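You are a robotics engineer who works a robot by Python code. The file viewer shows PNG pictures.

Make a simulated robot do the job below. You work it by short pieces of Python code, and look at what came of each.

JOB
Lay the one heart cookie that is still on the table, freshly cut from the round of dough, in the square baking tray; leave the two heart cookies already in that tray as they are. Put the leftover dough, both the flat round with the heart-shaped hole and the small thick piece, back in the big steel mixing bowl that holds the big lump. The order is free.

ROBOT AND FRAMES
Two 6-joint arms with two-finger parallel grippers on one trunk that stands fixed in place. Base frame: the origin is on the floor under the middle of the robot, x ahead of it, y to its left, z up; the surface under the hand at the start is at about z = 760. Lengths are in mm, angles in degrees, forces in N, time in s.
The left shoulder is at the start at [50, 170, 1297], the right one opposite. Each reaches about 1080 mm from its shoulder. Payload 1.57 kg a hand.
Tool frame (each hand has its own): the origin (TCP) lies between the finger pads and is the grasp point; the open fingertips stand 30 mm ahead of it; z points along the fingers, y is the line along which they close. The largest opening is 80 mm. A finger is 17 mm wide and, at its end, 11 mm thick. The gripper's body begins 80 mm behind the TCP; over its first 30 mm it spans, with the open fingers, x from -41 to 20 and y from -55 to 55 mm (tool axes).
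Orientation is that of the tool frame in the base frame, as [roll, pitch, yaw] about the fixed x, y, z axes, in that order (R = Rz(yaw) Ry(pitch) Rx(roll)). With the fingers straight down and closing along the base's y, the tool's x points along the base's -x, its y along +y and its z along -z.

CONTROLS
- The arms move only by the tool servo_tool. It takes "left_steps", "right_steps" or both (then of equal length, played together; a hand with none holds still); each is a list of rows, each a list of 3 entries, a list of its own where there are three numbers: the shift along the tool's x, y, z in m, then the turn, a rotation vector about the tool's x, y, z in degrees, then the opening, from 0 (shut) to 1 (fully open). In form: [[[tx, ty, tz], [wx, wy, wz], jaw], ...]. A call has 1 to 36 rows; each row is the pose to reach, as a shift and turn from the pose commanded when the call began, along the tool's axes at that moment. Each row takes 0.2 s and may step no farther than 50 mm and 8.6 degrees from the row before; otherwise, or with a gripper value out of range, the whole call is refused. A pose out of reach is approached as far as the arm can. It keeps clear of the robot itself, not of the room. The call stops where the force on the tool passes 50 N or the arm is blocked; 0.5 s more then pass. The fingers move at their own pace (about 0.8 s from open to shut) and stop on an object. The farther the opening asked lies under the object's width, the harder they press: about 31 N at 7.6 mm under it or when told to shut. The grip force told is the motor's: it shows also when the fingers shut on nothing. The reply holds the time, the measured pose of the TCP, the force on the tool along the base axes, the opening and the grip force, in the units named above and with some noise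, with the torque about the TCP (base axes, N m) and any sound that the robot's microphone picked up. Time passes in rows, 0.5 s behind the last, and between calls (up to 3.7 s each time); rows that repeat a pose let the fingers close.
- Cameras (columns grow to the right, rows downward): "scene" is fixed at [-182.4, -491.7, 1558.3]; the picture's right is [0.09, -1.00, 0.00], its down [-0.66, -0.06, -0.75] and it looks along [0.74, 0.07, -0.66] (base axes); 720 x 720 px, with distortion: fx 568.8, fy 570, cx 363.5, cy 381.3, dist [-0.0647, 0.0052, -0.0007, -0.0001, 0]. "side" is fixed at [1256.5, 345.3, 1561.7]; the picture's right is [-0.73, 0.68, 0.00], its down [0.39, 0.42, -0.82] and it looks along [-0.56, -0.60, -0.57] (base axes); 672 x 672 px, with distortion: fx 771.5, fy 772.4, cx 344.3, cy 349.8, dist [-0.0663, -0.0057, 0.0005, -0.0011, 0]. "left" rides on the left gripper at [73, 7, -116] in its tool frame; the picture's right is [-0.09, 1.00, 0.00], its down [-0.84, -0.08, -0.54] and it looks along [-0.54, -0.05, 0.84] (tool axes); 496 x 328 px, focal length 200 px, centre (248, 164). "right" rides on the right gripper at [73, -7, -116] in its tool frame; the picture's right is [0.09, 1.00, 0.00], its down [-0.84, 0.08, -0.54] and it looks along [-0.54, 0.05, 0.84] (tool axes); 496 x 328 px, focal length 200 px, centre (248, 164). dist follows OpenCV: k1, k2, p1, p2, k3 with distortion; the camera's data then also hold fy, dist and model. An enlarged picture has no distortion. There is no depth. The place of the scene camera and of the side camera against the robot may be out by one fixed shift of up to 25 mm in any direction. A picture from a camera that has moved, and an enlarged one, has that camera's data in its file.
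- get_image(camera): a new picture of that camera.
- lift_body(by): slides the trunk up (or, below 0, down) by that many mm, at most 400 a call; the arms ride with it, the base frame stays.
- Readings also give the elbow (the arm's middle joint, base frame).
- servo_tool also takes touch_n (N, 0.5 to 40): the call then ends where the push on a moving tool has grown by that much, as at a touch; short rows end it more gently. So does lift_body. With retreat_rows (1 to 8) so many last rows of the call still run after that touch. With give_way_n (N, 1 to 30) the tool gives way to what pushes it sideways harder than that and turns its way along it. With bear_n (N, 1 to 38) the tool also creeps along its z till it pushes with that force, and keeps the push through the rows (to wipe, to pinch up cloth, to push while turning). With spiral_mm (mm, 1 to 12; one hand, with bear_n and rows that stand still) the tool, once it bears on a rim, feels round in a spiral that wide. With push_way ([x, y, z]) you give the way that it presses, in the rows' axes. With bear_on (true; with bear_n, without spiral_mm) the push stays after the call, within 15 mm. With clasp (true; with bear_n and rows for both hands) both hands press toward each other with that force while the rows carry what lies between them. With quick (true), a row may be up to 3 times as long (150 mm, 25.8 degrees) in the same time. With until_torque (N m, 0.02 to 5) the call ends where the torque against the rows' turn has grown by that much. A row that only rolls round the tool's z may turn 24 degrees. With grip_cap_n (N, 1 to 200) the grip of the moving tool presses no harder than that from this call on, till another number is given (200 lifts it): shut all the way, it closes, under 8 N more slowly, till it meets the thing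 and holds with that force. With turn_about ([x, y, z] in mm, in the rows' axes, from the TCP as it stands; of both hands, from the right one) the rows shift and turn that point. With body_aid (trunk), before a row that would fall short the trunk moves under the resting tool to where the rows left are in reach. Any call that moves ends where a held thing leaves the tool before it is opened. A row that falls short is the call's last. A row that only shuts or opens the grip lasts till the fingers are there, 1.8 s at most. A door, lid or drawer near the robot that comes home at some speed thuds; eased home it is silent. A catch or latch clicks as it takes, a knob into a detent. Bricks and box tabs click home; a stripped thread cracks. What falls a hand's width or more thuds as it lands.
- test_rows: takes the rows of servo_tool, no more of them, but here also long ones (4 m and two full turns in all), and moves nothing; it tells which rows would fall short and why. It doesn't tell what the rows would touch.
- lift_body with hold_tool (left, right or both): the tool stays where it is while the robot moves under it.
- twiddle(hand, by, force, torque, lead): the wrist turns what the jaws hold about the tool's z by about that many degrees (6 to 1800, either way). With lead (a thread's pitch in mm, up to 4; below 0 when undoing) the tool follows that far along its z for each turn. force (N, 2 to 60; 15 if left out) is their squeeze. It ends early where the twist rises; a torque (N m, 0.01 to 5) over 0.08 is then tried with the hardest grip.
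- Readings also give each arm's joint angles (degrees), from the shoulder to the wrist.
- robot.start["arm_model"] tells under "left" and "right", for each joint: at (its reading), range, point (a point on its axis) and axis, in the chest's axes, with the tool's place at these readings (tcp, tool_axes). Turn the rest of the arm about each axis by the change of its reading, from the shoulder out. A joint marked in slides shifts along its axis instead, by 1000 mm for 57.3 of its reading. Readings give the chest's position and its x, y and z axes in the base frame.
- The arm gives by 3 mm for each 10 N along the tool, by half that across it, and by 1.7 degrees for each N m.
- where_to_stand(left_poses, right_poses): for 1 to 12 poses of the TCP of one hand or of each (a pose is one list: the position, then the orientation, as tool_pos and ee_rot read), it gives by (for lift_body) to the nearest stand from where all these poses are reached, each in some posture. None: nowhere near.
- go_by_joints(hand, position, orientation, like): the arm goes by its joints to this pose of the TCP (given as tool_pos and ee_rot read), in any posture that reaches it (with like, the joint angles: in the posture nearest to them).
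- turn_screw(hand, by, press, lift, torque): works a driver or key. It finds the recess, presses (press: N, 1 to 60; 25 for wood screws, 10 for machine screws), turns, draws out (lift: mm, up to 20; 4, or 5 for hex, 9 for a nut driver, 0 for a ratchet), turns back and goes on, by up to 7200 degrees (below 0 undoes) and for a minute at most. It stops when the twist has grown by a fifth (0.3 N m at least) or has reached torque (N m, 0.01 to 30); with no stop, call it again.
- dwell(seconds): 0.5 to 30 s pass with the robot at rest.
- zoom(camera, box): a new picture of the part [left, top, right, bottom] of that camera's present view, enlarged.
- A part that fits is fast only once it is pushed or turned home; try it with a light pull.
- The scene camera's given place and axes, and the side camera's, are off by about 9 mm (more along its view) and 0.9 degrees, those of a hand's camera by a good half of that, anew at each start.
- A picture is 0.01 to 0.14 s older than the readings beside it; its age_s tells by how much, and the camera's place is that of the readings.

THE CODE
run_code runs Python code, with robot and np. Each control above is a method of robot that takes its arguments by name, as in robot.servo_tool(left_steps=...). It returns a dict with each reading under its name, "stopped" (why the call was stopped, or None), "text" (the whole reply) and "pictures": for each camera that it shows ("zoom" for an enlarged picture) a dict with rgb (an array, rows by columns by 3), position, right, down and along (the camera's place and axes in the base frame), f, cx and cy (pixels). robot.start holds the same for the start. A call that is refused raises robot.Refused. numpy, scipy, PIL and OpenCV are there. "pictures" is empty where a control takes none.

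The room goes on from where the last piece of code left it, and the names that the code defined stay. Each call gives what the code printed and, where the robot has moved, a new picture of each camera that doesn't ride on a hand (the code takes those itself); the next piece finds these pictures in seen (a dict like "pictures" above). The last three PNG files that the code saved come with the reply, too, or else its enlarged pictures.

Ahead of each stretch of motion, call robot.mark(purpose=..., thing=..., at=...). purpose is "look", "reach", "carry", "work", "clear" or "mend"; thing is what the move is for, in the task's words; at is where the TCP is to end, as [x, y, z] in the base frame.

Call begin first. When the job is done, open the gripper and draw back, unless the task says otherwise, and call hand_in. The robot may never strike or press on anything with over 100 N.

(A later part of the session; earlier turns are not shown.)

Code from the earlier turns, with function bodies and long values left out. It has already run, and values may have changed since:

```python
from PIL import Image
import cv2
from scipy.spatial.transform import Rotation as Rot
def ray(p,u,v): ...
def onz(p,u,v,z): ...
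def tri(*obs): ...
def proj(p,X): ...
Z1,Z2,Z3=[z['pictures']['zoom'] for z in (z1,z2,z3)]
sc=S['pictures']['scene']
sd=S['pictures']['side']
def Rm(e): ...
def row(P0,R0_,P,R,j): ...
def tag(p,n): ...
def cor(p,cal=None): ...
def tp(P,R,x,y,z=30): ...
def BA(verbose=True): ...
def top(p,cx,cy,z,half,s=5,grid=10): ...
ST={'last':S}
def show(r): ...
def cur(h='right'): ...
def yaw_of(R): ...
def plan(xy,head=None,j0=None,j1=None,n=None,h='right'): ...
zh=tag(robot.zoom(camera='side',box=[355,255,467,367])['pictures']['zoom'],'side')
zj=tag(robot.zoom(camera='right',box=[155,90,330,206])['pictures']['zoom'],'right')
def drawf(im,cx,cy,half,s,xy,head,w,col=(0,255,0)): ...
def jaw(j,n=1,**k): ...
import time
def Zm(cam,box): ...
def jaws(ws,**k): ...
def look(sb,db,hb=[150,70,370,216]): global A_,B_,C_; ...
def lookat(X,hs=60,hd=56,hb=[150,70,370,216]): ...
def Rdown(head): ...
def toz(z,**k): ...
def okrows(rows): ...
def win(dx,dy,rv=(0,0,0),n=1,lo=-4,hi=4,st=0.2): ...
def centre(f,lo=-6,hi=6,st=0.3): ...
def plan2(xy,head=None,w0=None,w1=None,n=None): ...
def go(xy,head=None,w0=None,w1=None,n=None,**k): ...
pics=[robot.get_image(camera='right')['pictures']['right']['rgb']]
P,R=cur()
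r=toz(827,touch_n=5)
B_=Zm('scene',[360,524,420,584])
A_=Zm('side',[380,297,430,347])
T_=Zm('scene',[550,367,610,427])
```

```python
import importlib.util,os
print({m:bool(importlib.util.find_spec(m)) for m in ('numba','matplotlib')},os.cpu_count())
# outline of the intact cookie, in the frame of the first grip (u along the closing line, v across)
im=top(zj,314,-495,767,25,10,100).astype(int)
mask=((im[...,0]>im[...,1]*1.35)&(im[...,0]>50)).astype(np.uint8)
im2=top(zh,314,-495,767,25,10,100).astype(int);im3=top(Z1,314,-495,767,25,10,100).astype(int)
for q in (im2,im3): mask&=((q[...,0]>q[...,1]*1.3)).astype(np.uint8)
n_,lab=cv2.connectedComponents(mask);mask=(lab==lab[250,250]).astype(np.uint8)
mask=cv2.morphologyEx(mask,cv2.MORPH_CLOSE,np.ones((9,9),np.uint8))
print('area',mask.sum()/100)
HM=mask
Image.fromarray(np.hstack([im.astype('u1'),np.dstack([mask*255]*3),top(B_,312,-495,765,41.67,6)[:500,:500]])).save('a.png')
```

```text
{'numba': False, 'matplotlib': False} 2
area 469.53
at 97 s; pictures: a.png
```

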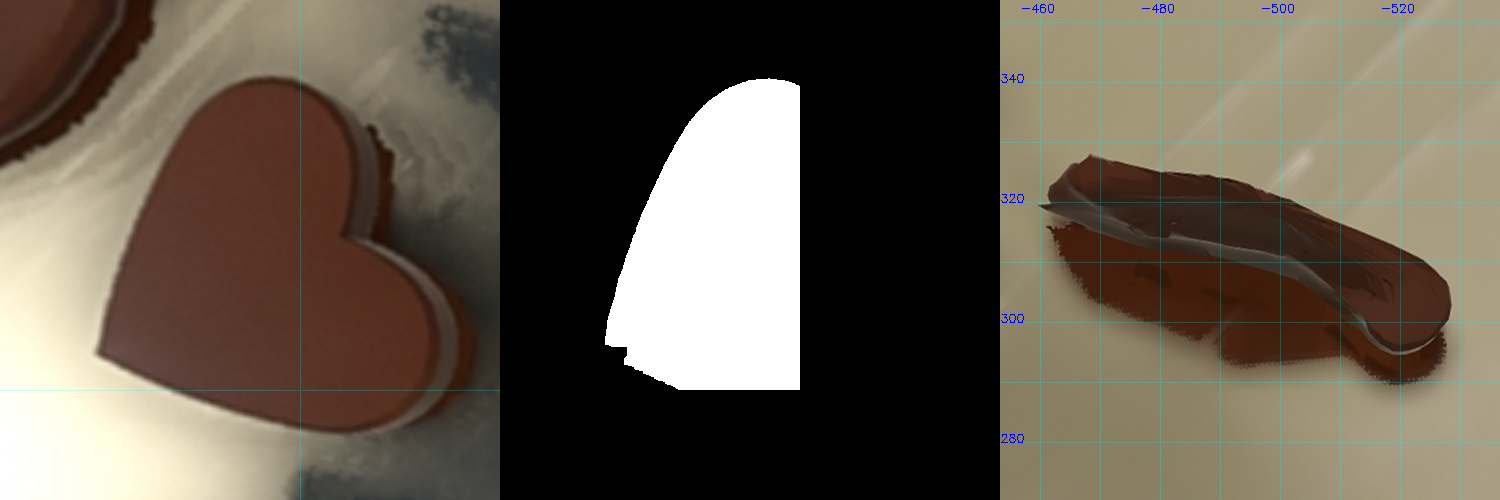

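```python
poly=np.array([(97,355),(108,300),(125,245),(148,190),(175,135),(200,103),(232,83),(270,77),(305,85),(335,110),(351,150),(352,195),(343,237),(385,258),(418,290),(437,330),(437,375),(418,410),(385,428),(340,434),(280,425),(220,409),(160,386)],float)
pb=np.stack([339-poly[:,1]/10,-470-poly[:,0]/10],1)-[314,-494.5]
eu=np.array([np.cos(np.radians(-14)),np.sin(np.radians(-14))]);ev=np.array([-eu[1],eu[0]])
HP=np.stack([pb@eu,pb@ev],1);print('area',cv2.contourArea(HP.astype('f4')))
import copy
class Dough:
    dx=2.0;rho=1.2e-9;K=0.05;G=0.012;Y=0.003;dt=1.0e-4
    off=np.array([(i,j,k) for i in range(3) for j in range(3) for k in range(3)])
    def __init__(s,h=1.25):
        g=np.arange(-25,25,h);P=[(a,b) for a in g for b in g if cv2.pointPolygonTest(HP.astype('f4'),(float(a),float(b)),False)>0]
        nz=6;hz=6.8/nz
        s.x=np.array([(a,b,(k+.5)*hz) for a,b in P for k in range(nz)]);s.x+=np.random.RandomState(0).uniform(-.3,.3,s.x.shape)
        s.x0=s.x.copy();s.V=h*h*hz;n=len(s.x);s.v=np.zeros((n,3));s.C=np.zeros((n,3,3));s.S=np.zeros((n,3,3));s.J=np.ones(n);s.mut=0.5;s.muf=0.7
    def step(s,boxes):
        dx,dt=s.dx,s.dt;n=len(s.x)
        X=s.x/dx+[0,0,.25];b=np.floor(X-.5).astype(int);f=X-b
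        w=np.stack([.5*(1.5-f)**2,.75-(f-1)**2,.5*(f-.5)**2],1)
        W=(w[:,:,None,None,0]*w[:,None,:,None,1]*w[:,None,None,:,2]).reshape(n,27)
        lo=b.min(0);sh=b.max(0)-lo+3;st=np.array([sh[1]*sh[2],sh[2],1]);N=int(sh.prod())
        idx=(((b-lo)@st)[:,None]+s.off@st).ravel()
        tau=s.S+(np.minimum(s.K*np.log(s.J),0.004))[:,None,None]*np.eye(3)
        A=(s.C-dt*4/dx/dx/s.rho*tau)*dx
        c0=s.v-np.einsum('nij,nj->ni',A,f)
        m=np.bincount(idx,W.ravel(),N);gv=np.zeros((N,3))
        for i in range(3): gv[:,i]=np.bincount(idx,(W*(c0[:,i,None]+A[:,i]@s.off.T)).ravel(),N)
        a=np.nonzero(m>1e-9)[0];v=gv[a]/m[a,None];v[:,2]-=9810*dt;v*=0.998
        p=(np.stack(np.unravel_index(a,sh),1)+lo-[0,0,.25])*dx
        def fr(k,nn,vb,mu):
            r=v[k]-vb;vn=(r*nn).sum(1);t=r-vn[:,None]*nn;tn=np.linalg.norm(t,axis=1)+1e-12
            r2=t*np.maximum(0,1+mu*vn/tn)[:,None]
            v[k]=np.where((vn<0)[:,None],r2,r)+vb
        for c,Rb,hs,vb in boxes:
            q=(p-c)@Rb;d=np.abs(q)-hs;k=np.nonzero(d.max(1)<0)[0]
            if len(k):
                ax=d[k].argmax(1);nn=Rb.T[ax]*np.sign(q[k,ax])[:,None];fr(k,nn,vb,s.muf)
        k=np.nonzero(p[:,2]<0)[0];fr(k,np.tile([0,0,1.],(len(k),1)),0,s.mut)
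        gv[a]=v
        for i in range(3):
            g=gv[idx,i].reshape(n,27)*W;s.v[:,i]=g.sum(1);s.C[:,i]=(g@s.off-s.v[:,i,None]*f)*4/dx
        s.x=s.x+dt*s.v;s.x[:,2]=np.maximum(s.x[:,2],0.02)
        L=s.C*dt;tr=np.trace(L,axis1=1,axis2=2);D=(L+L.transpose(0,2,1))/2;Wm=L-D
        s.J=np.minimum(s.J*np.exp(tr),1.1);WS=Wm@s.S
        S=s.S+2*s.G*(D-tr[:,None,None]/3*np.eye(3))+WS+WS.transpose(0,2,1)
        q=np.sqrt(1.5*(S*S).sum((1,2)))+1e-12;s.S=S*np.minimum(1,s.Y/q)[:,None,None]
    def move(s,a,b,head,speed=250):
        # a,b=(u,v,tip height,opening); head = closing line's angle from u
        a=np.array(a,float);b=np.array(b,float);h=np.radians(head)
        Rb=np.array([[np.cos(h),-np.sin(h),0],[np.sin(h),np.cos(h),0],[0,0,1]]);hs=np.array([5.5,8.5,40])
        cen=lambda q,sg:np.array([q[0],q[1],q[2]+40])+sg*Rb[:,0]*(q[3]/2+5.5)
        T=max(np.linalg.norm(cen(b,sg)-cen(a,sg)) for sg in(1,-1))/speed;n=int(T/s.dt)+1
        for i in range(n):
            q=a+(b-a)*(i+1)/n
            if a[3]==0 and b[3]==0: s.step([(np.array([q[0],q[1],q[2]+40]),Rb,np.array([11,8.5,40]),(b-a)[:3]/T)])
            else: s.step([(cen(q,sg),Rb,hs,(cen(b,sg)-cen(a,sg))/T) for sg in(1,-1)])
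        return s
    def rest(s,n=150):
        for i in range(n): s.step([]);s.v*=0.99
        return s
    def pinch(s,u,v,head,w0,w1,z=0.5):
        s.move((u,v,z,w0),(u,v,z,w1),head);s.move((u,v,z,w1),(u,v,z,w1+4),head);return s.rest()
    def press(s,u,v,head,z,w=0):
        s.move((u,v,s.x[:,2].max()+1,w),(u,v,z,w),head);s.move((u,v,z,w),(u,v,z+2,w),head);return s.rest(100)
    def err(s):
        a=s.x-s.x.mean(0);b=s.x0-s.x0.mean(0);R,_=Rot.align_vectors(a,b);return float(np.sqrt(((a-R.apply(b))**2).sum(1).mean()))
    def pic(s,t=''):
        im=np.full((330,360,3),235,np.uint8);col=np.clip(np.stack([128+s.x0[:,0]*7,128+s.x0[:,1]*7,s.x0[:,2]*36],1),0,255)
        for i in np.argsort(s.x[:,2]): cv2.circle(im,(int(180-4*s.x[i,1]),int(110-4*s.x[i,0])),3,col[i].tolist(),-1)
        for i in np.argsort(-s.x[:,0]): cv2.circle(im,(int(180-4*s.x[i,1]),int(325-4*s.x[i,2])),3,col[i].tolist(),-1)
        cv2.polylines(im,[np.stack([180-4*HP[:,1],110-4*HP[:,0]],1).astype('i4')],True,(0,0,0),1)
        e=np.percentile(s.x,99.7,axis=0)-np.percentile(s.x,.3,axis=0)+1
        cv2.putText(im,'%s %.0fx%.0fx%.0f e%.1f'%(t,*e,s.err()),(2,12),0,.45,(0,0,0),1);return im
t0=time.time();D0=Dough();p0=D0.pic('start');print(len(D0.x))
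D1=copy.deepcopy(D0).pinch(0,0,0,37,2.2)
print(time.time()-t0)
Image.fromarray(np.hstack([p0,D1.pic('pinched')])).save('a.png')
```

```text
area 806.494997221486
3078
2.727708101272583
at 97 s; pictures: a.png
```

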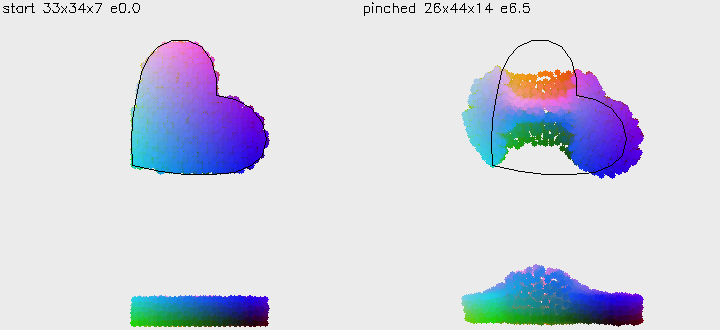

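```python
from scipy.spatial import Delaunay
import scipy.sparse as sp
def heart_mesh(h,nl):
    Q=np.vstack([HP,HP[:1]]);out=[]
    for seg in (Q[:13],Q[12:]):
        s=np.r_[0,np.cumsum(np.linalg.norm(np.diff(seg,axis=0),axis=1))];n=int(round(s[-1]/h));t=np.linspace(0,s[-1],n+1)[:-1]
        out.append(np.stack([np.interp(t,s,seg[:,0]),np.interp(t,s,seg[:,1])],1))
    Bd=np.vstack(out);nb=len(Bd);hp=HP.astype('f4')
    I=[(a+(j%2)*h/2,b) for j,b in enumerate(np.arange(-25,25,h*.87)) for a in np.arange(-25,25,h)]
    I=[p for p in I if cv2.pointPolygonTest(hp,(float(p[0]),float(p[1])),True)>h*.55]
    P=np.vstack([Bd,I]);T=[np.sort(t) for t in Delaunay(P).simplices if cv2.pointPolygonTest(hp,tuple(map(float,P[t].mean(0))),True)>0.3]
    n=len(P);X=np.vstack([np.c_[P,np.full(n,6.8*k/nl)] for k in range(nl+1)]);te=[]
    for k in range(nl):
        for a,b,c in T:
            a,b,c=a+k*n,b+k*n,c+k*n;te+=[(a,b,c,c+n),(a,b,b+n,c+n),(a,a+n,b+n,c+n)]
    from collections import Counter
    F=Counter(tuple(sorted(t[:i]+t[i+1:])) for t in te for i in range(4));F=np.array([f for f,c in F.items() if c==1])
    return X,np.array(te),F
def det3(A): return (A[:,0]*np.cross(A[:,1],A[:,2])).sum(1)
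class Fem:
    rho=1.2e-9
    def __init__(s,h=5,nl=2,K=.05,G=.008,Y=.002,eta=0.,muf=.6,mut=.5,dt=3e-5):
        s.x,s.te,s.F=heart_mesh(h,nl);s.x0=s.x.copy();s.v=np.zeros_like(s.x);s.K,s.G,s.Y,s.eta,s.muf,s.mut,s.dt=K,G,Y,eta,muf,mut,dt
        D=(s.x[s.te[:,1:]]-s.x[s.te[:,:1]]).transpose(0,2,1);s.V=np.abs(np.linalg.det(D))/6;s.B=np.linalg.inv(D)
        n=len(s.x);s.m=np.full(n,s.V.sum()*s.rho/n)
        E={tuple(sorted((f[i],f[(i+1)%3]))) for f in s.F for i in range(3)};sn=np.unique(s.F)
        M=np.zeros((len(sn)+len(E),n));M[np.arange(len(sn)),sn]=1
        for i,(a,b) in enumerate(E): M[len(sn)+i,[a,b]]=.5
        s.M=sp.csr_matrix(M);s.Mt=s.M.T.tocsr()
        ne=len(s.te);s.A=sp.csr_matrix((np.r_[np.ones(3*ne),-np.ones(3*ne)],(np.r_[s.te[:,1:].ravel(),np.repeat(s.te[:,0],3)],np.r_[np.arange(3*ne),np.arange(3*ne)])),shape=(n,3*ne))
        s.m0=s.m.copy();s.k=0
    def step(s,boxes,damp=0.998):
        dt=s.dt
        if s.k%20==0:
            ks=np.bincount(s.te.ravel(),np.repeat(s.V*(s.K+2*s.G)*(s.B**2).sum((1,2)),4),len(s.x));s.m=np.maximum(s.m0,ks*dt*dt*.6)
        s.k+=1
        D=(s.x[s.te[:,1:]]-s.x[s.te[:,:1]]).transpose(0,2,1);F=D@s.B
        cof=np.stack([np.cross(F[:,1],F[:,2]),np.cross(F[:,2],F[:,0]),np.cross(F[:,0],F[:,1])],1);J=(F[:,0]*cof[:,0]).sum(1)
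        P=s.G*F+(s.K*(J-1)-s.G)[:,None,None]*cof
        f=-(s.A@((s.B@P.transpose(0,2,1))*s.V[:,None,None]).reshape(-1,3))
        C=F.transpose(0,2,1)@F;t=np.trace(C,axis1=1,axis2=2)/3;E=(C/t[:,None,None]-np.eye(3))/2;q=2*s.G*np.sqrt(1.5*(E*E).sum((1,2)))+1e-12
        g=np.maximum(0,1-s.Y/q)*(dt/(dt+s.eta) if s.eta else .3)*(J>.05)
        U=np.eye(3)-E*g[:,None,None];s.B=s.B@(U/np.cbrt(det3(U))[:,None,None])
        f[:,2]-=9810*s.m0
        if boxes:
            p=s.M@s.x;pv=s.M@s.v;kc=0.25*s.m0[0]/dt/dt;fc=np.zeros_like(p)
            for c,Rb,hs,vb in boxes:
                qq=(p-c)@Rb;d=np.abs(qq)-hs;dm=d.max(1);k=np.nonzero(dm<0)[0]
                if len(k):
                    ax=d[k].argmax(1);nn=Rb.T[ax]*np.sign(qq[k,ax])[:,None];fn=-dm[k]*kc
                    r=pv[k]-vb;r-=(r*nn).sum(1)[:,None]*nn;rn=np.linalg.norm(r,axis=1)+1e-9
                    fc[k]+=nn*fn[:,None]-r*(np.minimum(s.muf*fn/rn,.3*s.m0[0]/dt))[:,None]
            f+=s.Mt@fc
        v=(s.v+dt*f/s.m[:,None])*damp
        dn=np.maximum(0,-(s.x[:,2]/dt+v[:,2]));v[:,2]+=dn;tn=np.hypot(v[:,0],v[:,1])+1e-9;v[:,:2]*=np.maximum(0,1-s.mut*dn/tn)[:,None]
        s.v=v;s.x=s.x+dt*v
    def move(s,a,b,head,speed=200): return Dough.move(s,a,b,head,speed)
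    def rest(s,n=400):
        for i in range(n): s.step([],.99)
        return s
    def pinch(s,u,v,head,w0,w1,z=0.3):
        s.move((u,v,z,w0),(u,v,z,w1+.2),head);s.move((u,v,z,w1+.2),(u,v,z,w1),head,8);s.held=s.x.copy();s.move((u,v,z,w1),(u,v,z,w1+6),head);return s.rest()
    def press(s,u,v,head,z,w=0):
        s.move((u,v,s.x[:,2].max()+.3,w),(u,v,z+.1,w),head);s.move((u,v,z+.1,w),(u,v,z,w),head,8);s.move((u,v,z,w),(u,v,z+2,w),head);return s.rest(250)
    err=Dough.err
    def pic(s,t='',x=None):
        x=s.x if x is None else x
        im=np.full((300,360,3),235,np.uint8);c0=s.x0[s.F].mean(1);col=np.clip(np.stack([128+c0[:,0]*7,128+c0[:,1]*7,c0[:,2]*36],1),0,255);T=x[s.F]
        for i in np.argsort(T[:,:,2].mean(1)): cv2.fillPoly(im,[np.stack([180-4*T[i,:,1],110-4*T[i,:,0]],1).astype('i4')],col[i].tolist())
        for i in np.argsort(-T[:,:,0].mean(1)): cv2.fillPoly(im,[np.stack([180-4*T[i,:,1],295-4*T[i,:,2]],1).astype('i4')],col[i].tolist())
        cv2.polylines(im,[np.stack([180-4*HP[:,1],110-4*HP[:,0]],1).astype('i4')],True,(0,0,0),1)
        cv2.putText(im,'%s %.0fx%.0fx%.0f e%.1f'%(t,*np.ptp(x,axis=0),s.err()),(2,12),0,.45,(0,0,0),1);return im
t0=time.time();rows_=[];MS=[]
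for kw in (dict(h=5,nl=2),dict(h=6.5,nl=1),dict(h=6.5,nl=1,eta=.006),dict(h=6.5,nl=1,K=.1,muf=.3,eta=.003)):
    f=Fem(dt=5e-5,**kw).pinch(0,0,0,37,2.5);MS.append(f);rows_.append(np.vstack([f.pic('held',f.held),f.pic('free')]))
print(time.time()-t0)
Image.fromarray(np.hstack(rows_)).save('a.png')
```

```text
3.376749277114868
at 97 s; pictures: a.png
```

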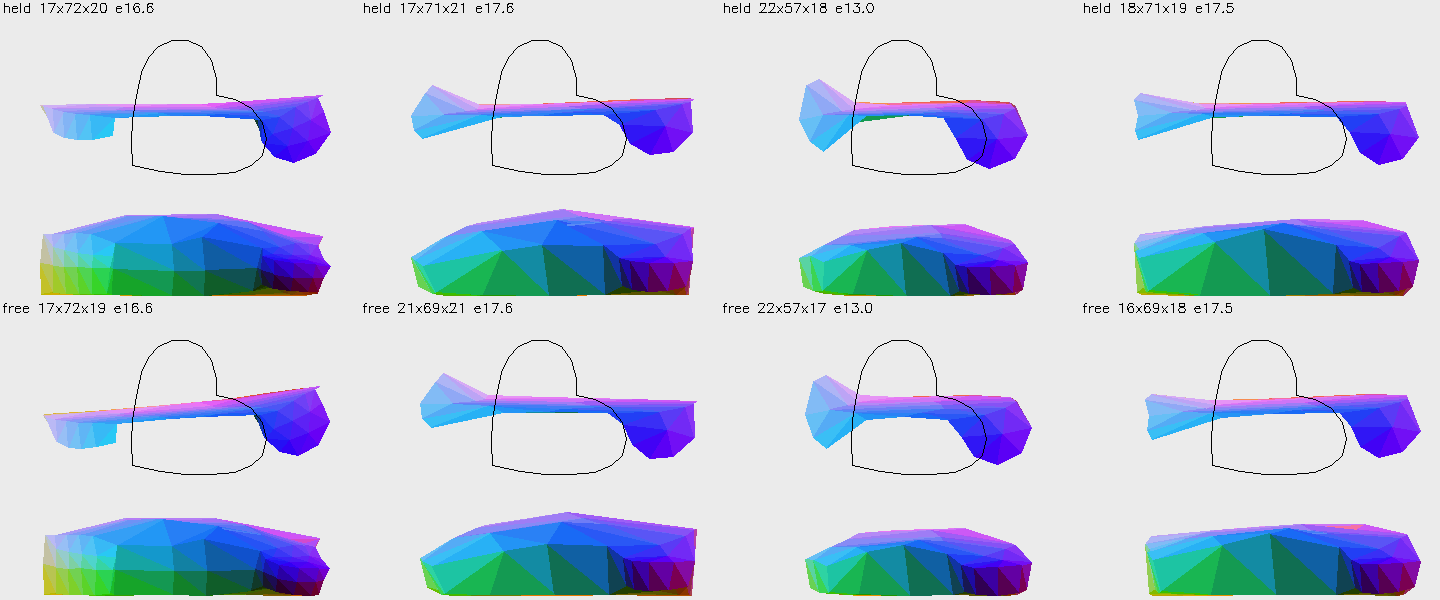

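```python
def frame(f):
    # heading of the dough's own length axis (from u), and centre
    a=f.x-f.x.mean(0);b=f.x0-f.x0.mean(0);A=np.linalg.lstsq(b,a,rcond=None)[0].T
    return np.degrees(np.arctan2(A[1,1],A[0,1])),f.x.mean(0)[:2]
def opP(f,head,ratio=None,w=None,off=0):
    e=np.array([np.cos(np.radians(head)),np.sin(np.radians(head))]);n=np.array([-e[1],e[0]]);p=(f.M@f.x)[:,:2]
    cn=(f.x[:,:2]@n).mean()+off;k=np.abs(p@n-cn)<9
    lo,hi=(p[k]@e).min(),(p[k]@e).max();c=e*(lo+hi)/2+n*cn
    return f.pinch(c[0],c[1],head,hi-lo+1,w if w else (hi-lo)*ratio)
def opT(f,head,z,a=0,b=0,w=0):
    e=np.array([np.cos(np.radians(head)),np.sin(np.radians(head))]);n=np.array([-e[1],e[0]]);c=f.x.mean(0)[:2]+a*e+b*n
    return f.press(c[0],c[1],head,z,w)
t0=time.time()
ENS=[Fem(dt=5e-5,**kw).pinch(0,0,0,37,w) for kw,w in ((dict(h=5,nl=2,eta=.001),2.5),(dict(h=6.5,nl=1,K=.1,muf=.3,eta=.003),2.5),(dict(h=8,nl=1,K=.05,muf=.5,eta=.001),2.8))]
for f in ENS: f.muf=.6
out=[]
for f0 in ENS:
    f=copy.deepcopy(f0);r_=[f.pic()]
    for op in (('P',52),('T',10),('P',38),('T',7.5),('P',30),('T',6.5),('P',28),('T',6.5)):
        hd,_=frame(f)
        opP(f,hd,w=op[1]) if op[0]=='P' else opT(f,hd,op[1],w=4)
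        r_.append(f.pic('%s%g'%op))
    out.append(np.hstack(r_))
print(time.time()-t0)
im=np.vstack(out);Image.fromarray(im).resize((im.shape[1]*6//10,im.shape[0]*6//10),Image.LANCZOS).save('a.png')
```

```text
17.119404315948486
at 97 s; pictures: a.png
```

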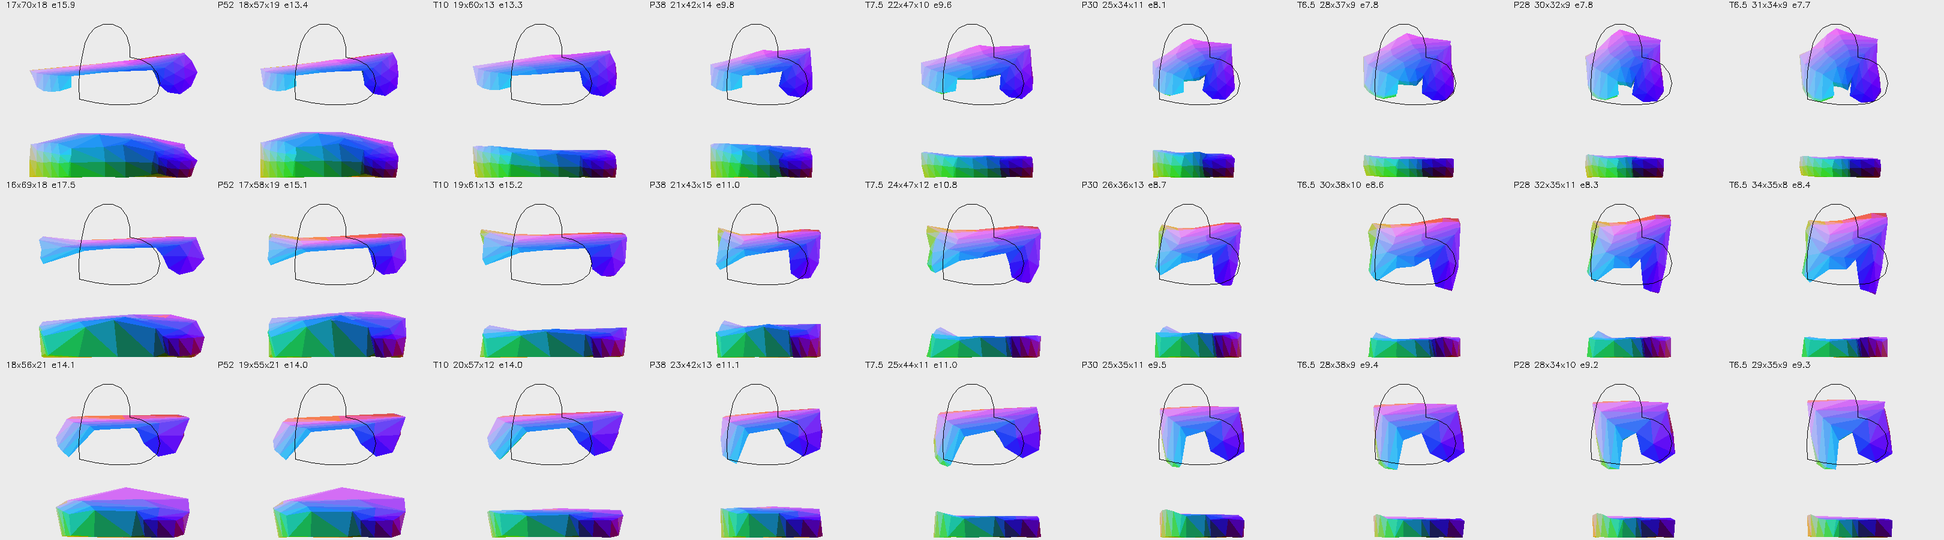

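```python
rng=np.random.RandomState(1)
def app(f,op):
    hd,_=frame(f)
    if op[0]=='P': opP(f,hd+op[1],ratio=op[2],off=op[3])
    else: opT(f,hd+op[1],op[2],op[3],op[4],op[5])
    return f
def cost(f):
    a=f.x-f.x.mean(0);b=f.x0-f.x0.mean(0);R,_=Rot.align_vectors(a,b);d=R.inv().apply(a)-b
    return float(np.sqrt((d**2*[1,1,4]).sum(1).mean()))
def rop():
    if rng.rand()<.5: return ('P',int(rng.choice([0,0,0,20,-20,45,-45,90])),round(rng.uniform(.55,.9),2),int(rng.choice([0,0,5,-5,10,-10])))
    return ('T',int(rng.choice([0,90])),round(rng.uniform(3.5,8),1),int(rng.normal(0,6)),int(rng.normal(0,6)),0)
t0=time.time();GF=copy.deepcopy(ENS[1]);GP=[GF.pic()]
def greedy(T):
    global GF
    t0=time.time()
    while time.time()-t0<T:
        best=None
        for i in range(28):
            op=rop()
            try: g=app(copy.deepcopy(GF),op)
            except Exception as e: continue
            if not np.isfinite(g.x).all(): continue
            c=cost(g)
            if best is None or c<best[0]: best=(c,op,g)
        GF=best[2];GP.append(GF.pic());print(best[1],round(best[0],1),round(GF.err(),1))
greedy(90)
def grid(ps,k=7,sc_=.7):
    ps=list(ps)+[ps[0]*0]*(-len(ps)%k);im=np.vstack([np.hstack(ps[i:i+k]) for i in range(0,len(ps),k)])
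    Image.fromarray(im).resize((int(im.shape[1]*sc_),int(im.shape[0]*sc_)),Image.LANCZOS).save('a.png')
grid(GP)
```

```text
('P', 0, 0.64, 0) 15.1 13.3
('T', 0, 7.7, -5, -3, 0) 13.6 13.5
('P', 0, 0.71, -10) 11.3 11.1
('P', 20, 0.57, -10) 8.7 8.0
('T', 0, 4.5, 1, -12, 0) 7.8 7.5
('P', 20, 0.68, -5) 6.5 6.2
('P', 20, 0.6, -10) 5.2 4.7
('P', -20, 0.72, -10) 4.6 4.0
('T', 0, 5.7, 5, 0, 0) 4.0 3.8
at 97 s; pictures: a.png
```

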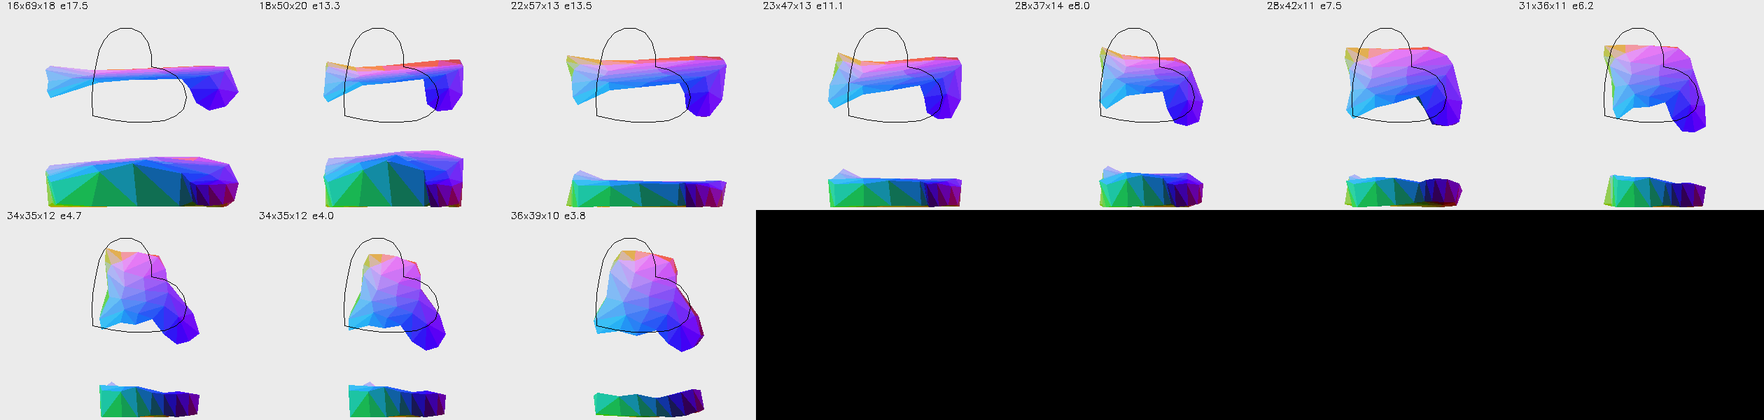

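```python
robot.mark(purpose='mend',thing='squashed heart cookie: push it back into shape',at=[314,-494.5,791])
go([314,-494.5],77,38,80)
toz(818)
def shot(X=(314,-495,766),z=766,w=None,half=45):
    global A_,B_,C_
    X=np.array(X,float);P,R=cur()
    u=proj(cor(sc),X);v=proj(cor(sd),X)
    B_=Zm('scene',[int(u[0]-30),int(u[1]-30),int(u[0]+30),int(u[1]+30)]);A_=Zm('side',[int(v[0]-26),int(v[1]-26),int(v[0]+26),int(v[1]+26)])
    full=tag(robot.get_image(camera='right')['pictures']['right'],'right');q=proj(cor(full),X)
    C_=Zm('right',[int(q[0]-84),max(0,int(q[1]-56)),int(q[0]+84),max(0,int(q[1]-56))+112])
    s=450/2/half
    t=drawf(top(C_,X[0],X[1],z,half,s),X[0],X[1],half,s,P,yaw_of(R),(w or ST['last']['right_grip_width'])+1)
    g=lambda im:(255*(im/255.)**.75).astype('u1')
    Image.fromarray(g(np.hstack([t[:450,:450],cv2.resize(B_['rgb'],(450,450),interpolation=cv2.INTER_AREA),cv2.resize(A_['rgb'],(450,450),interpolation=cv2.INTER_AREA)]))).save('s.png')
shot()
```

```text
band (-2.7, 3.0) (-2.1, 2.4)
t 100.4 stop None | R [314.3, -495.3, 891.2] [-180.0, 0.2, 167.0] F [-0.6, -0.2, -0.3] T [-0.02, 0.01, -0.02] w 79.5 gf 0.0 | L [480.1, 190.8, 890.7] [0.8, 0.5, 0.2]
t 101.8 stop None | R [314.3, -495.0, 818.2] [179.9, 0.1, 167.1] F [-1.0, 0.3, -0.6] T [-0.01, -0.03, 0.01] w 79.5 gf 0.2 | L [479.6, 189.3, 817.6] [-0.3, 0.1, 0.2]
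at 102 s; pictures: scene, side, s.png
```

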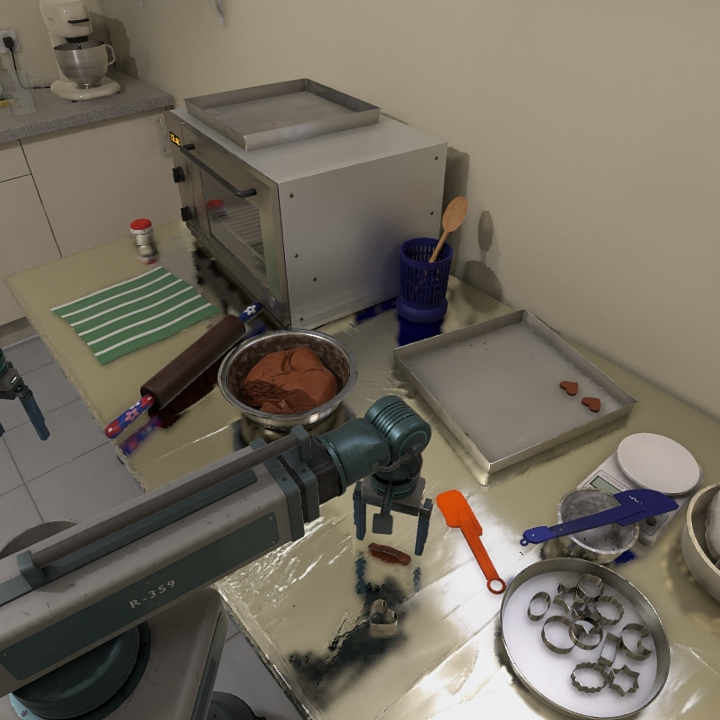

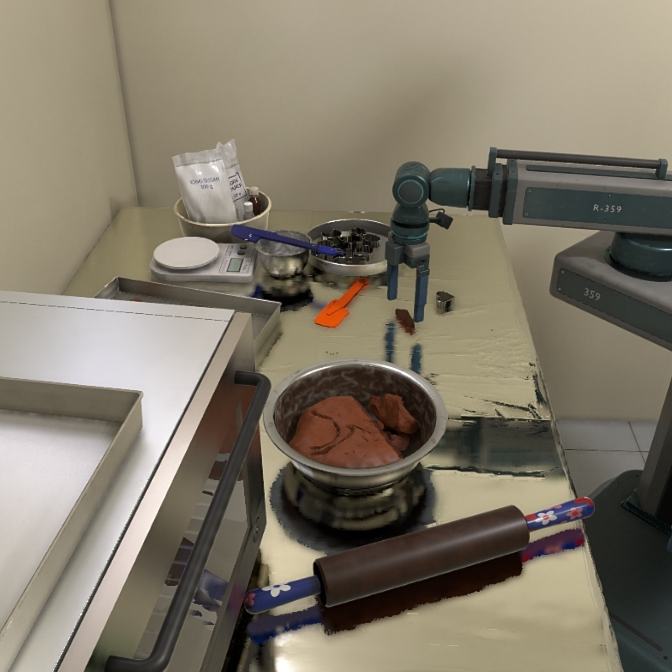

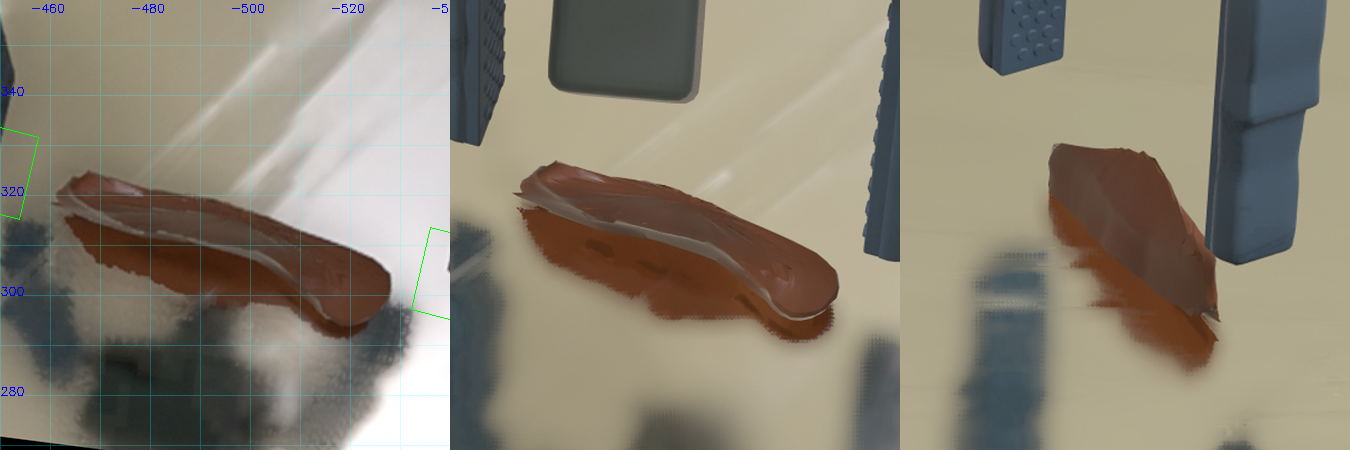

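```python
print('peak',tri((cor(A_),(1143-900)*672/450,152*672/450),(cor(B_),(680-450)*1.6,200*1.6)))
r=toz(791.2);assert r['stopped'] is None
jaws([70,62,55],grip_cap_n=7)
shot()
```

```text
peak (array([ 308.7, -495.3,  784.2]), [0.5, 0.5])
t 103.0 stop the force on the tool passed its limit at 66 N (the readings are from after the stop); the commanded pose is now the measured one | R [312.5, -493.5, 790.6] [179.9, 0.2, 167.1] F [-0.4, 0.1, 0.2] T [-0.01, 0.0, -0.02] w 79.5 gf 0.0 | L [479.8, 190.9, 790.6] [1.2, 0.7, 0.5]
Traceback (most recent call last):
  File "code45", line 3, in <module>
    r=toz(791.2);assert r['stopped'] is None
                        ^^^^^^^^^^^^^^^^^^^^
AssertionError
at 103 s; hardest force stop 66 N; pictures: scene, side
```

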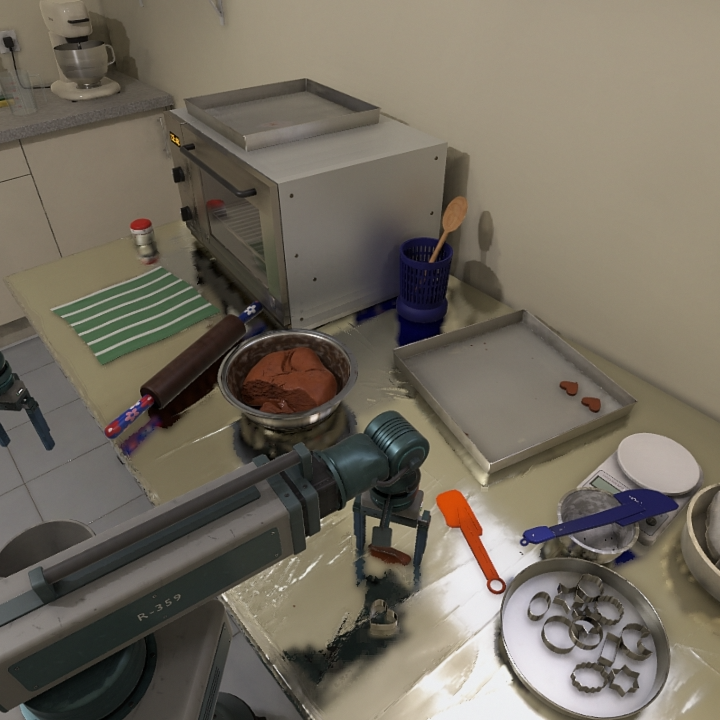

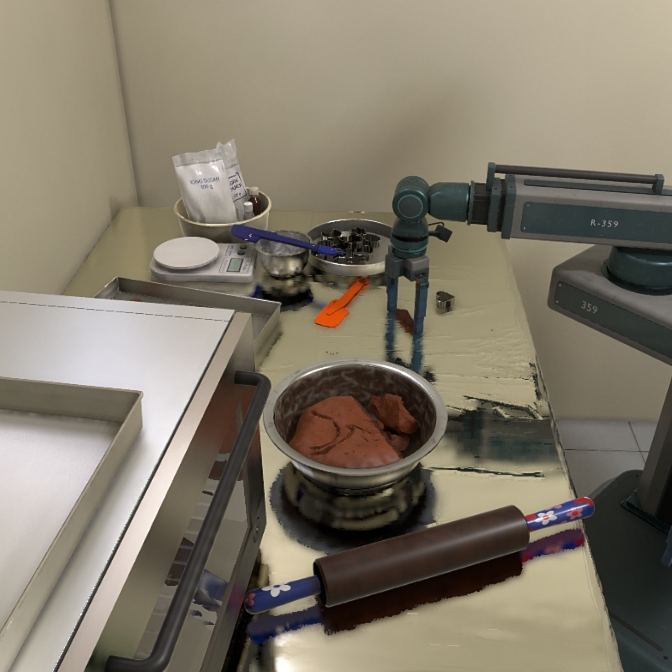

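```python
jaws([68,56],grip_cap_n=7)
shot()
```

```text
t 105.2 stop None | R [312.7, -493.0, 790.6] [179.9, -0.1, 167.1] F [0.4, 1.0, -0.7] T [0.0, 0.02, 0.0] w 55.8 gf 0.3 | L [479.8, 190.9, 790.6] [0.1, 0.6, -0.3]
at 105 s; pictures: scene, side, s.png
```

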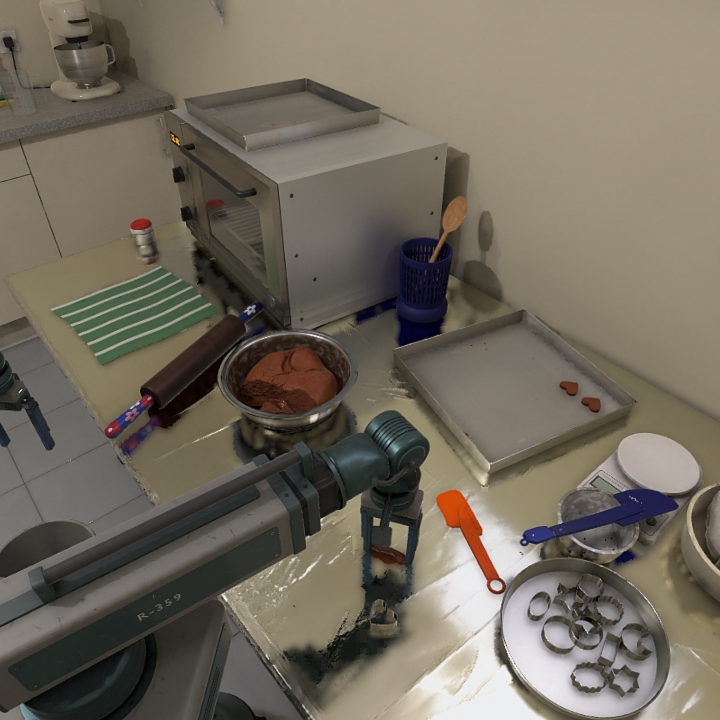

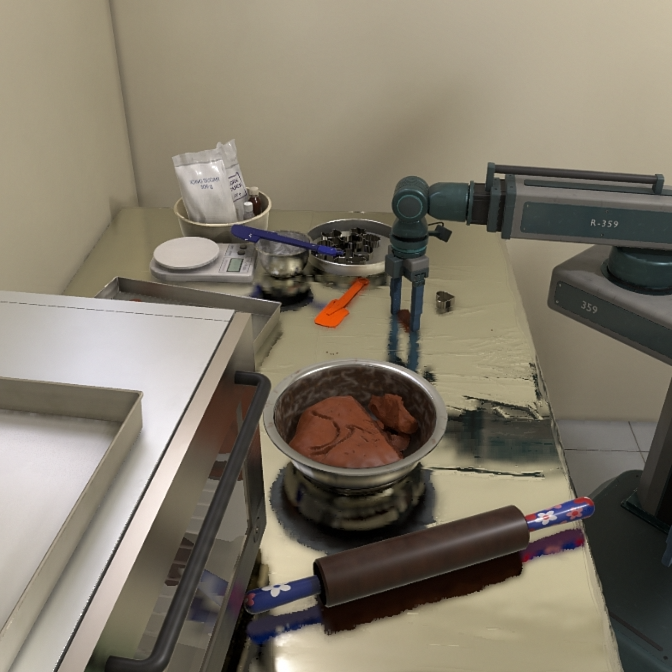

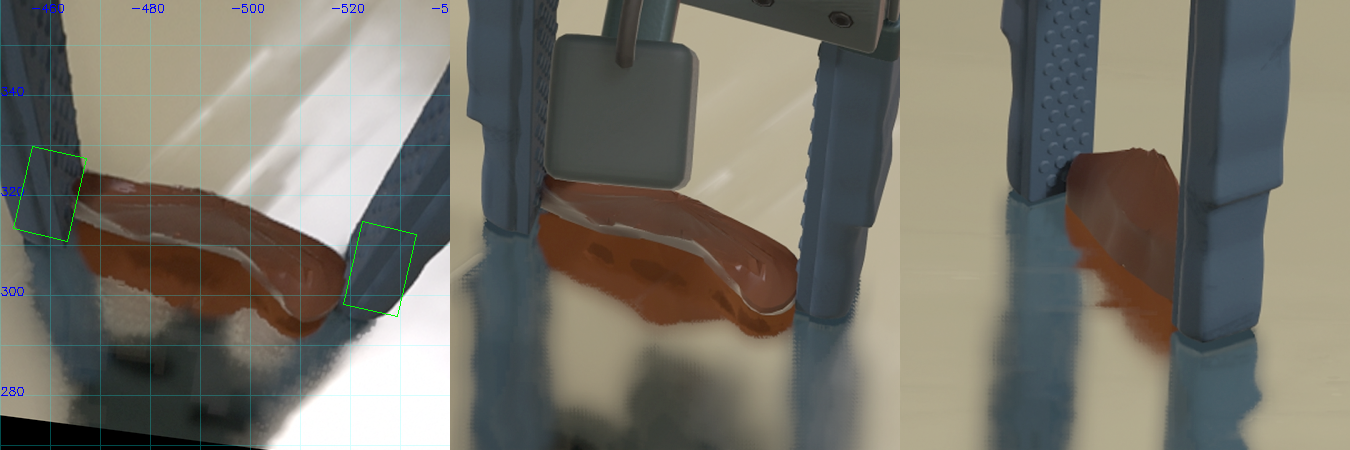

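```python
def sA(u,v): return (cor(A_),(u-900)*672/450,v*672/450)
def sB(u,v): return (cor(B_),(u-450)*1.6,v*1.6)
print('foot +x',[onz(*sA(*p),760.3)[:2] for p in ((1068,208),(1090,245),(1130,278),(1172,303))])
print('foot -x',[onz(*sB(*p),760.3)[:2] for p in ((545,208),(600,236),(650,246),(700,257),(735,300))])
g=lambda im:(255*(im/255.)**.7).astype('u1')
Image.fromarray(g(np.hstack([cv2.resize(C_['rgb'],(1016,672),interpolation=cv2.INTER_CUBIC),A_['rgb'][:,150:550]]))).save('s.png')
for p in ((1072,157),(1105,152),(1135,149),(1160,151),(1170,168)):
    print(p,[(z,onz(*sA(*p),z)[:2].round(0).tolist(),(proj(cor(C_),onz(*sA(*p),z))*672/328).round(0).tolist()) for z in (774,780,786)])
```

```text
foot +x [array([ 309.26, -516.91]), array([ 316.76, -502.82]), array([ 320.03, -487.47]), array([ 320.57, -474.28])]
foot -x [array([ 319.37, -466.66]), array([ 313.66, -478.61]), array([ 312.16, -489.18]), array([ 310.42, -499.71]), array([ 301.01, -507.35])]
(1072, 157) [(774, [310.0, -516.0], [336.0, 358.0]), (780, [317.0, -510.0], [395.0, 425.0]), (786, [324.0, -503.0], [455.0, 494.0])]
(1105, 152) [(774, [303.0, -513.0], [350.0, 306.0]), (780, [310.0, -506.0], [411.0, 375.0]), (786, [317.0, -499.0], [472.0, 445.0])]
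(1135, 149) [(774, [297.0, -509.0], [369.0, 259.0]), (780, [304.0, -503.0], [430.0, 329.0]), (786, [311.0, -496.0], [493.0, 401.0])]
(1160, 151) [(774, [293.0, -505.0], [398.0, 227.0]), (780, [301.0, -498.0], [460.0, 299.0]), (786, [308.0, -492.0], [524.0, 372.0])]
(1170, 168) [(774, [297.0, -498.0], [457.0, 249.0]), (780, [304.0, -492.0], [519.0, 319.0]), (786, [311.0, -485.0], [582.0, 392.0])]
at 105 s; pictures: s.png
```

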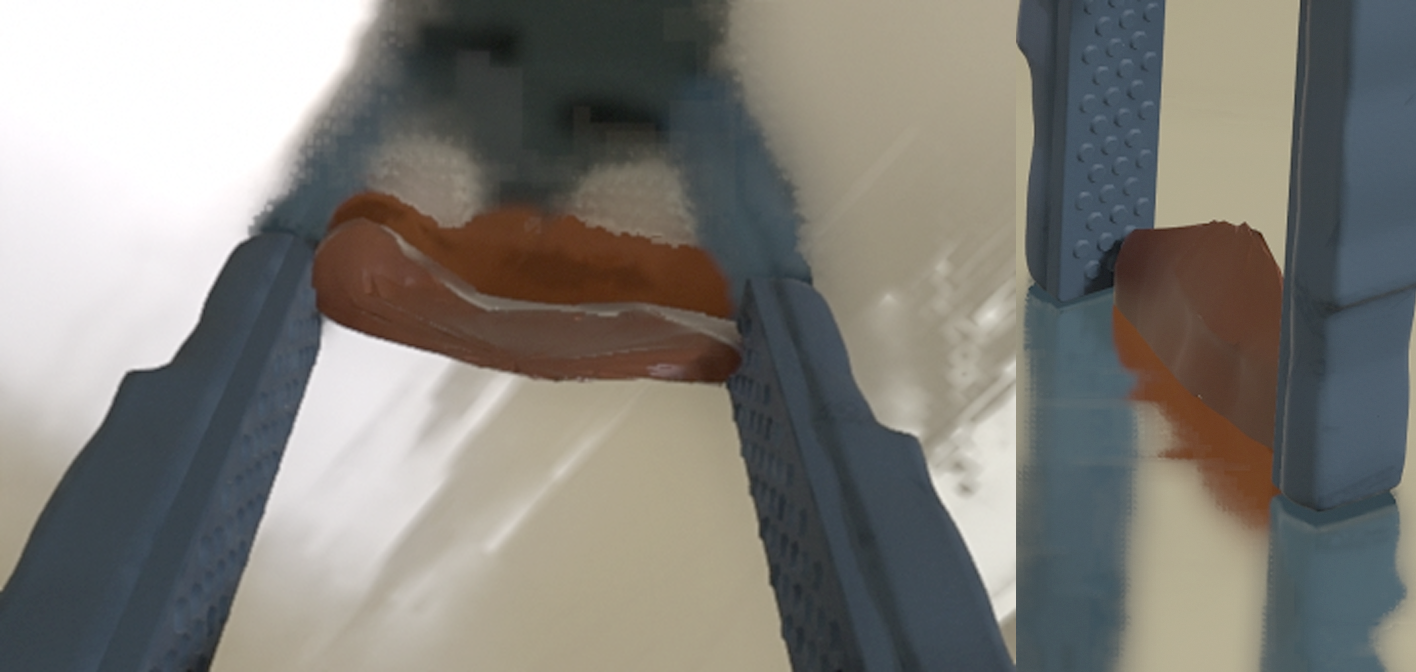

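```python
def reset(f):
    D=(f.x[f.te[:,1:]]-f.x[f.te[:,:1]]).transpose(0,2,1);D0=(f.x0[f.te[:,1:]]-f.x0[f.te[:,:1]]).transpose(0,2,1)
    J=np.linalg.det(D)/np.linalg.det(D0);k=J>.3
    f.B[k]=np.linalg.inv(D[k])*np.cbrt(J[k])[:,None,None];f.v[:]=0;f.k=0;return f
def press_path(f,path,head,w=0):
    for a,b in zip(path[:-1],path[1:]): f.move((*a,w),(*b,w),head,120)
    b=path[-1];f.move((*b,w),(b[0],b[1],b[2]-.1,w),head,8);f.move((*b,w),(b[0],b[1],b[2]+2,w),head);return f.rest(250)
def aff(f):
    a=f.x-f.x.mean(0);b=f.x0-f.x0.mean(0);return np.linalg.lstsq(b,a,rcond=None)[0].T
ENS2=[];ps=[]
for kw in (dict(h=5,nl=2,eta=.001,muf=1.,K=.08),dict(h=6.5,nl=1,K=.08,muf=.8,eta=.001)):
    f=Fem(dt=5e-5,**kw).pinch(0,0.5,0,37,1.7);f.muf=.8;ps.append(f.pic())
    hd,_=frame(f);opP(f,hd,w=55)
    top_=f.x[f.x[:,2].argmax()];k=(np.abs(f.x[:,1]-top_[1])<10)&(f.x[:,2]<3);lean=top_[0]-f.x[k,0].mean()
    f.x[:,0]+=(-.28*top_[2]-lean)*f.x[:,2]/top_[2];reset(f).rest();ps.append(f.pic('lean'));ENS2.append(f)
    top_=f.x[f.x[:,2].argmax()];u,v,z=top_;v=f.x[:,1].mean();u+=1
    for sh in (0,6,10):
        g_=press_path(copy.deepcopy(f),[(u,v,z+.5),(u,v,z-3),(u+sh*.6,v,z-3),(u+sh*.6,v,z-7),(u+sh,v,z-7),(u+sh,v,8)],90,4)
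        ps.append(g_.pic('sh%d'%sh));print(sh,aff(g_)[:,2],cost(g_))
grid(ps,5,.8)
```

```text
code40:55: RuntimeWarning: invalid value encountered in divide
  else: s.step([(cen(q,sg),Rb,hs,(cen(b,sg)-cen(a,sg))/T) for sg in(1,-1)])
code41:70: RuntimeWarning: invalid value encountered in cast
  for i in np.argsort(T[:,:,2].mean(1)): cv2.fillPoly(im,[np.stack([180-4*T[i,:,1],110-4*T[i,:,0]],1).astype('i4')],col[i].tolist())
code41:71: RuntimeWarning: invalid value encountered in cast
  for i in np.argsort(-T[:,:,0].mean(1)): cv2.fillPoly(im,[np.stack([180-4*T[i,:,1],295-4*T[i,:,2]],1).astype('i4')],col[i].tolist())
Traceback (most recent call last):
  File "code48", line 20, in <module>
    ps.append(g_.pic('sh%d'%sh));print(sh,aff(g_)[:,2],cost(g_))
              ~~~~~~^^^^^^^^^^^
  File "code41", line 73, in pic
    cv2.putText(im,'%s %.0fx%.0fx%.0f e%.1f'%(t,*np.ptp(x,axis=0),s.err()),(2,12),0,.45,(0,0,0),1);return im
                                                                  ~~~~~^^
  File "code40", line 65, in err
    a=s.x-s.x.mean(0);b=s.x0-s.x0.mean(0);R,_=Rot.align_vectors(a,b);return float(np.sqrt(((a-R.apply(b))**2).sum(1).mean()))
                                              ~~~~~~~~~~~~~~~~~^^^^^
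numpy.linalg.LinAlgError: SVD did not converge
at 105 s; pictures: none, as the robot has not moved
```

```python
def press_path(f,path,head,w=0):
    for a,b in zip(path[:-1],path[1:]):
        if np.linalg.norm(np.subtract(a,b))>1e-3: f.move((*a,w),(*b,w),head,120)
    b=path[-1];f.move((*b,w),(b[0],b[1],b[2]-.1,w),head,8);f.move((*b,w),(b[0],b[1],b[2]+2,w),head);return f.rest(250)
ENS2=[];ps=[]
for kw in (dict(h=5,nl=2,eta=.001,muf=1.,K=.08),dict(h=6.5,nl=1,K=.08,muf=.8,eta=.001)):
    f=Fem(dt=5e-5,**kw).pinch(0,0.5,0,37,1.7);f.muf=.8;ps.append(f.pic())
    hd,_=frame(f);opP(f,hd,w=55)
    top_=f.x[f.x[:,2].argmax()].copy();k=(np.abs(f.x[:,1]-top_[1])<10)&(f.x[:,2]<3);lean=top_[0]-f.x[k,0].mean()
    f.x[:,0]+=(-.28*top_[2]-lean)*f.x[:,2]/top_[2];reset(f).rest();ps.append(f.pic('lean'));ENS2.append(f)
    top_=f.x[f.x[:,2].argmax()];u,v,z=top_;v=f.x[:,1].mean();u+=1
    for sh in (0,6,10):
        g_=press_path(copy.deepcopy(f),[(u,v,z+.5),(u,v,z-3),(u+sh*.6,v,z-3),(u+sh*.6,v,z-7),(u+sh,v,z-7),(u+sh,v,8)],90,4)
        ps.append(g_.pic('sh%d'%sh));print(sh,aff(g_)[:,2],cost(g_))
grid(ps,5,.8)
```

```text
0 [-2.15  0.07  0.48] 17.036053517298587
6 [-1.86  0.09  1.01] 16.635830228781863
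10 [-0.99  0.17  1.76] 16.09536047864335
0 [-2.03 -0.22  0.6 ] 19.448033812265074
6 [-1.61 -0.19  1.15] 18.455879392841098
10 [-0.99 -0.01  1.77] 18.116288865151798
at 105 s; pictures: a.png
```

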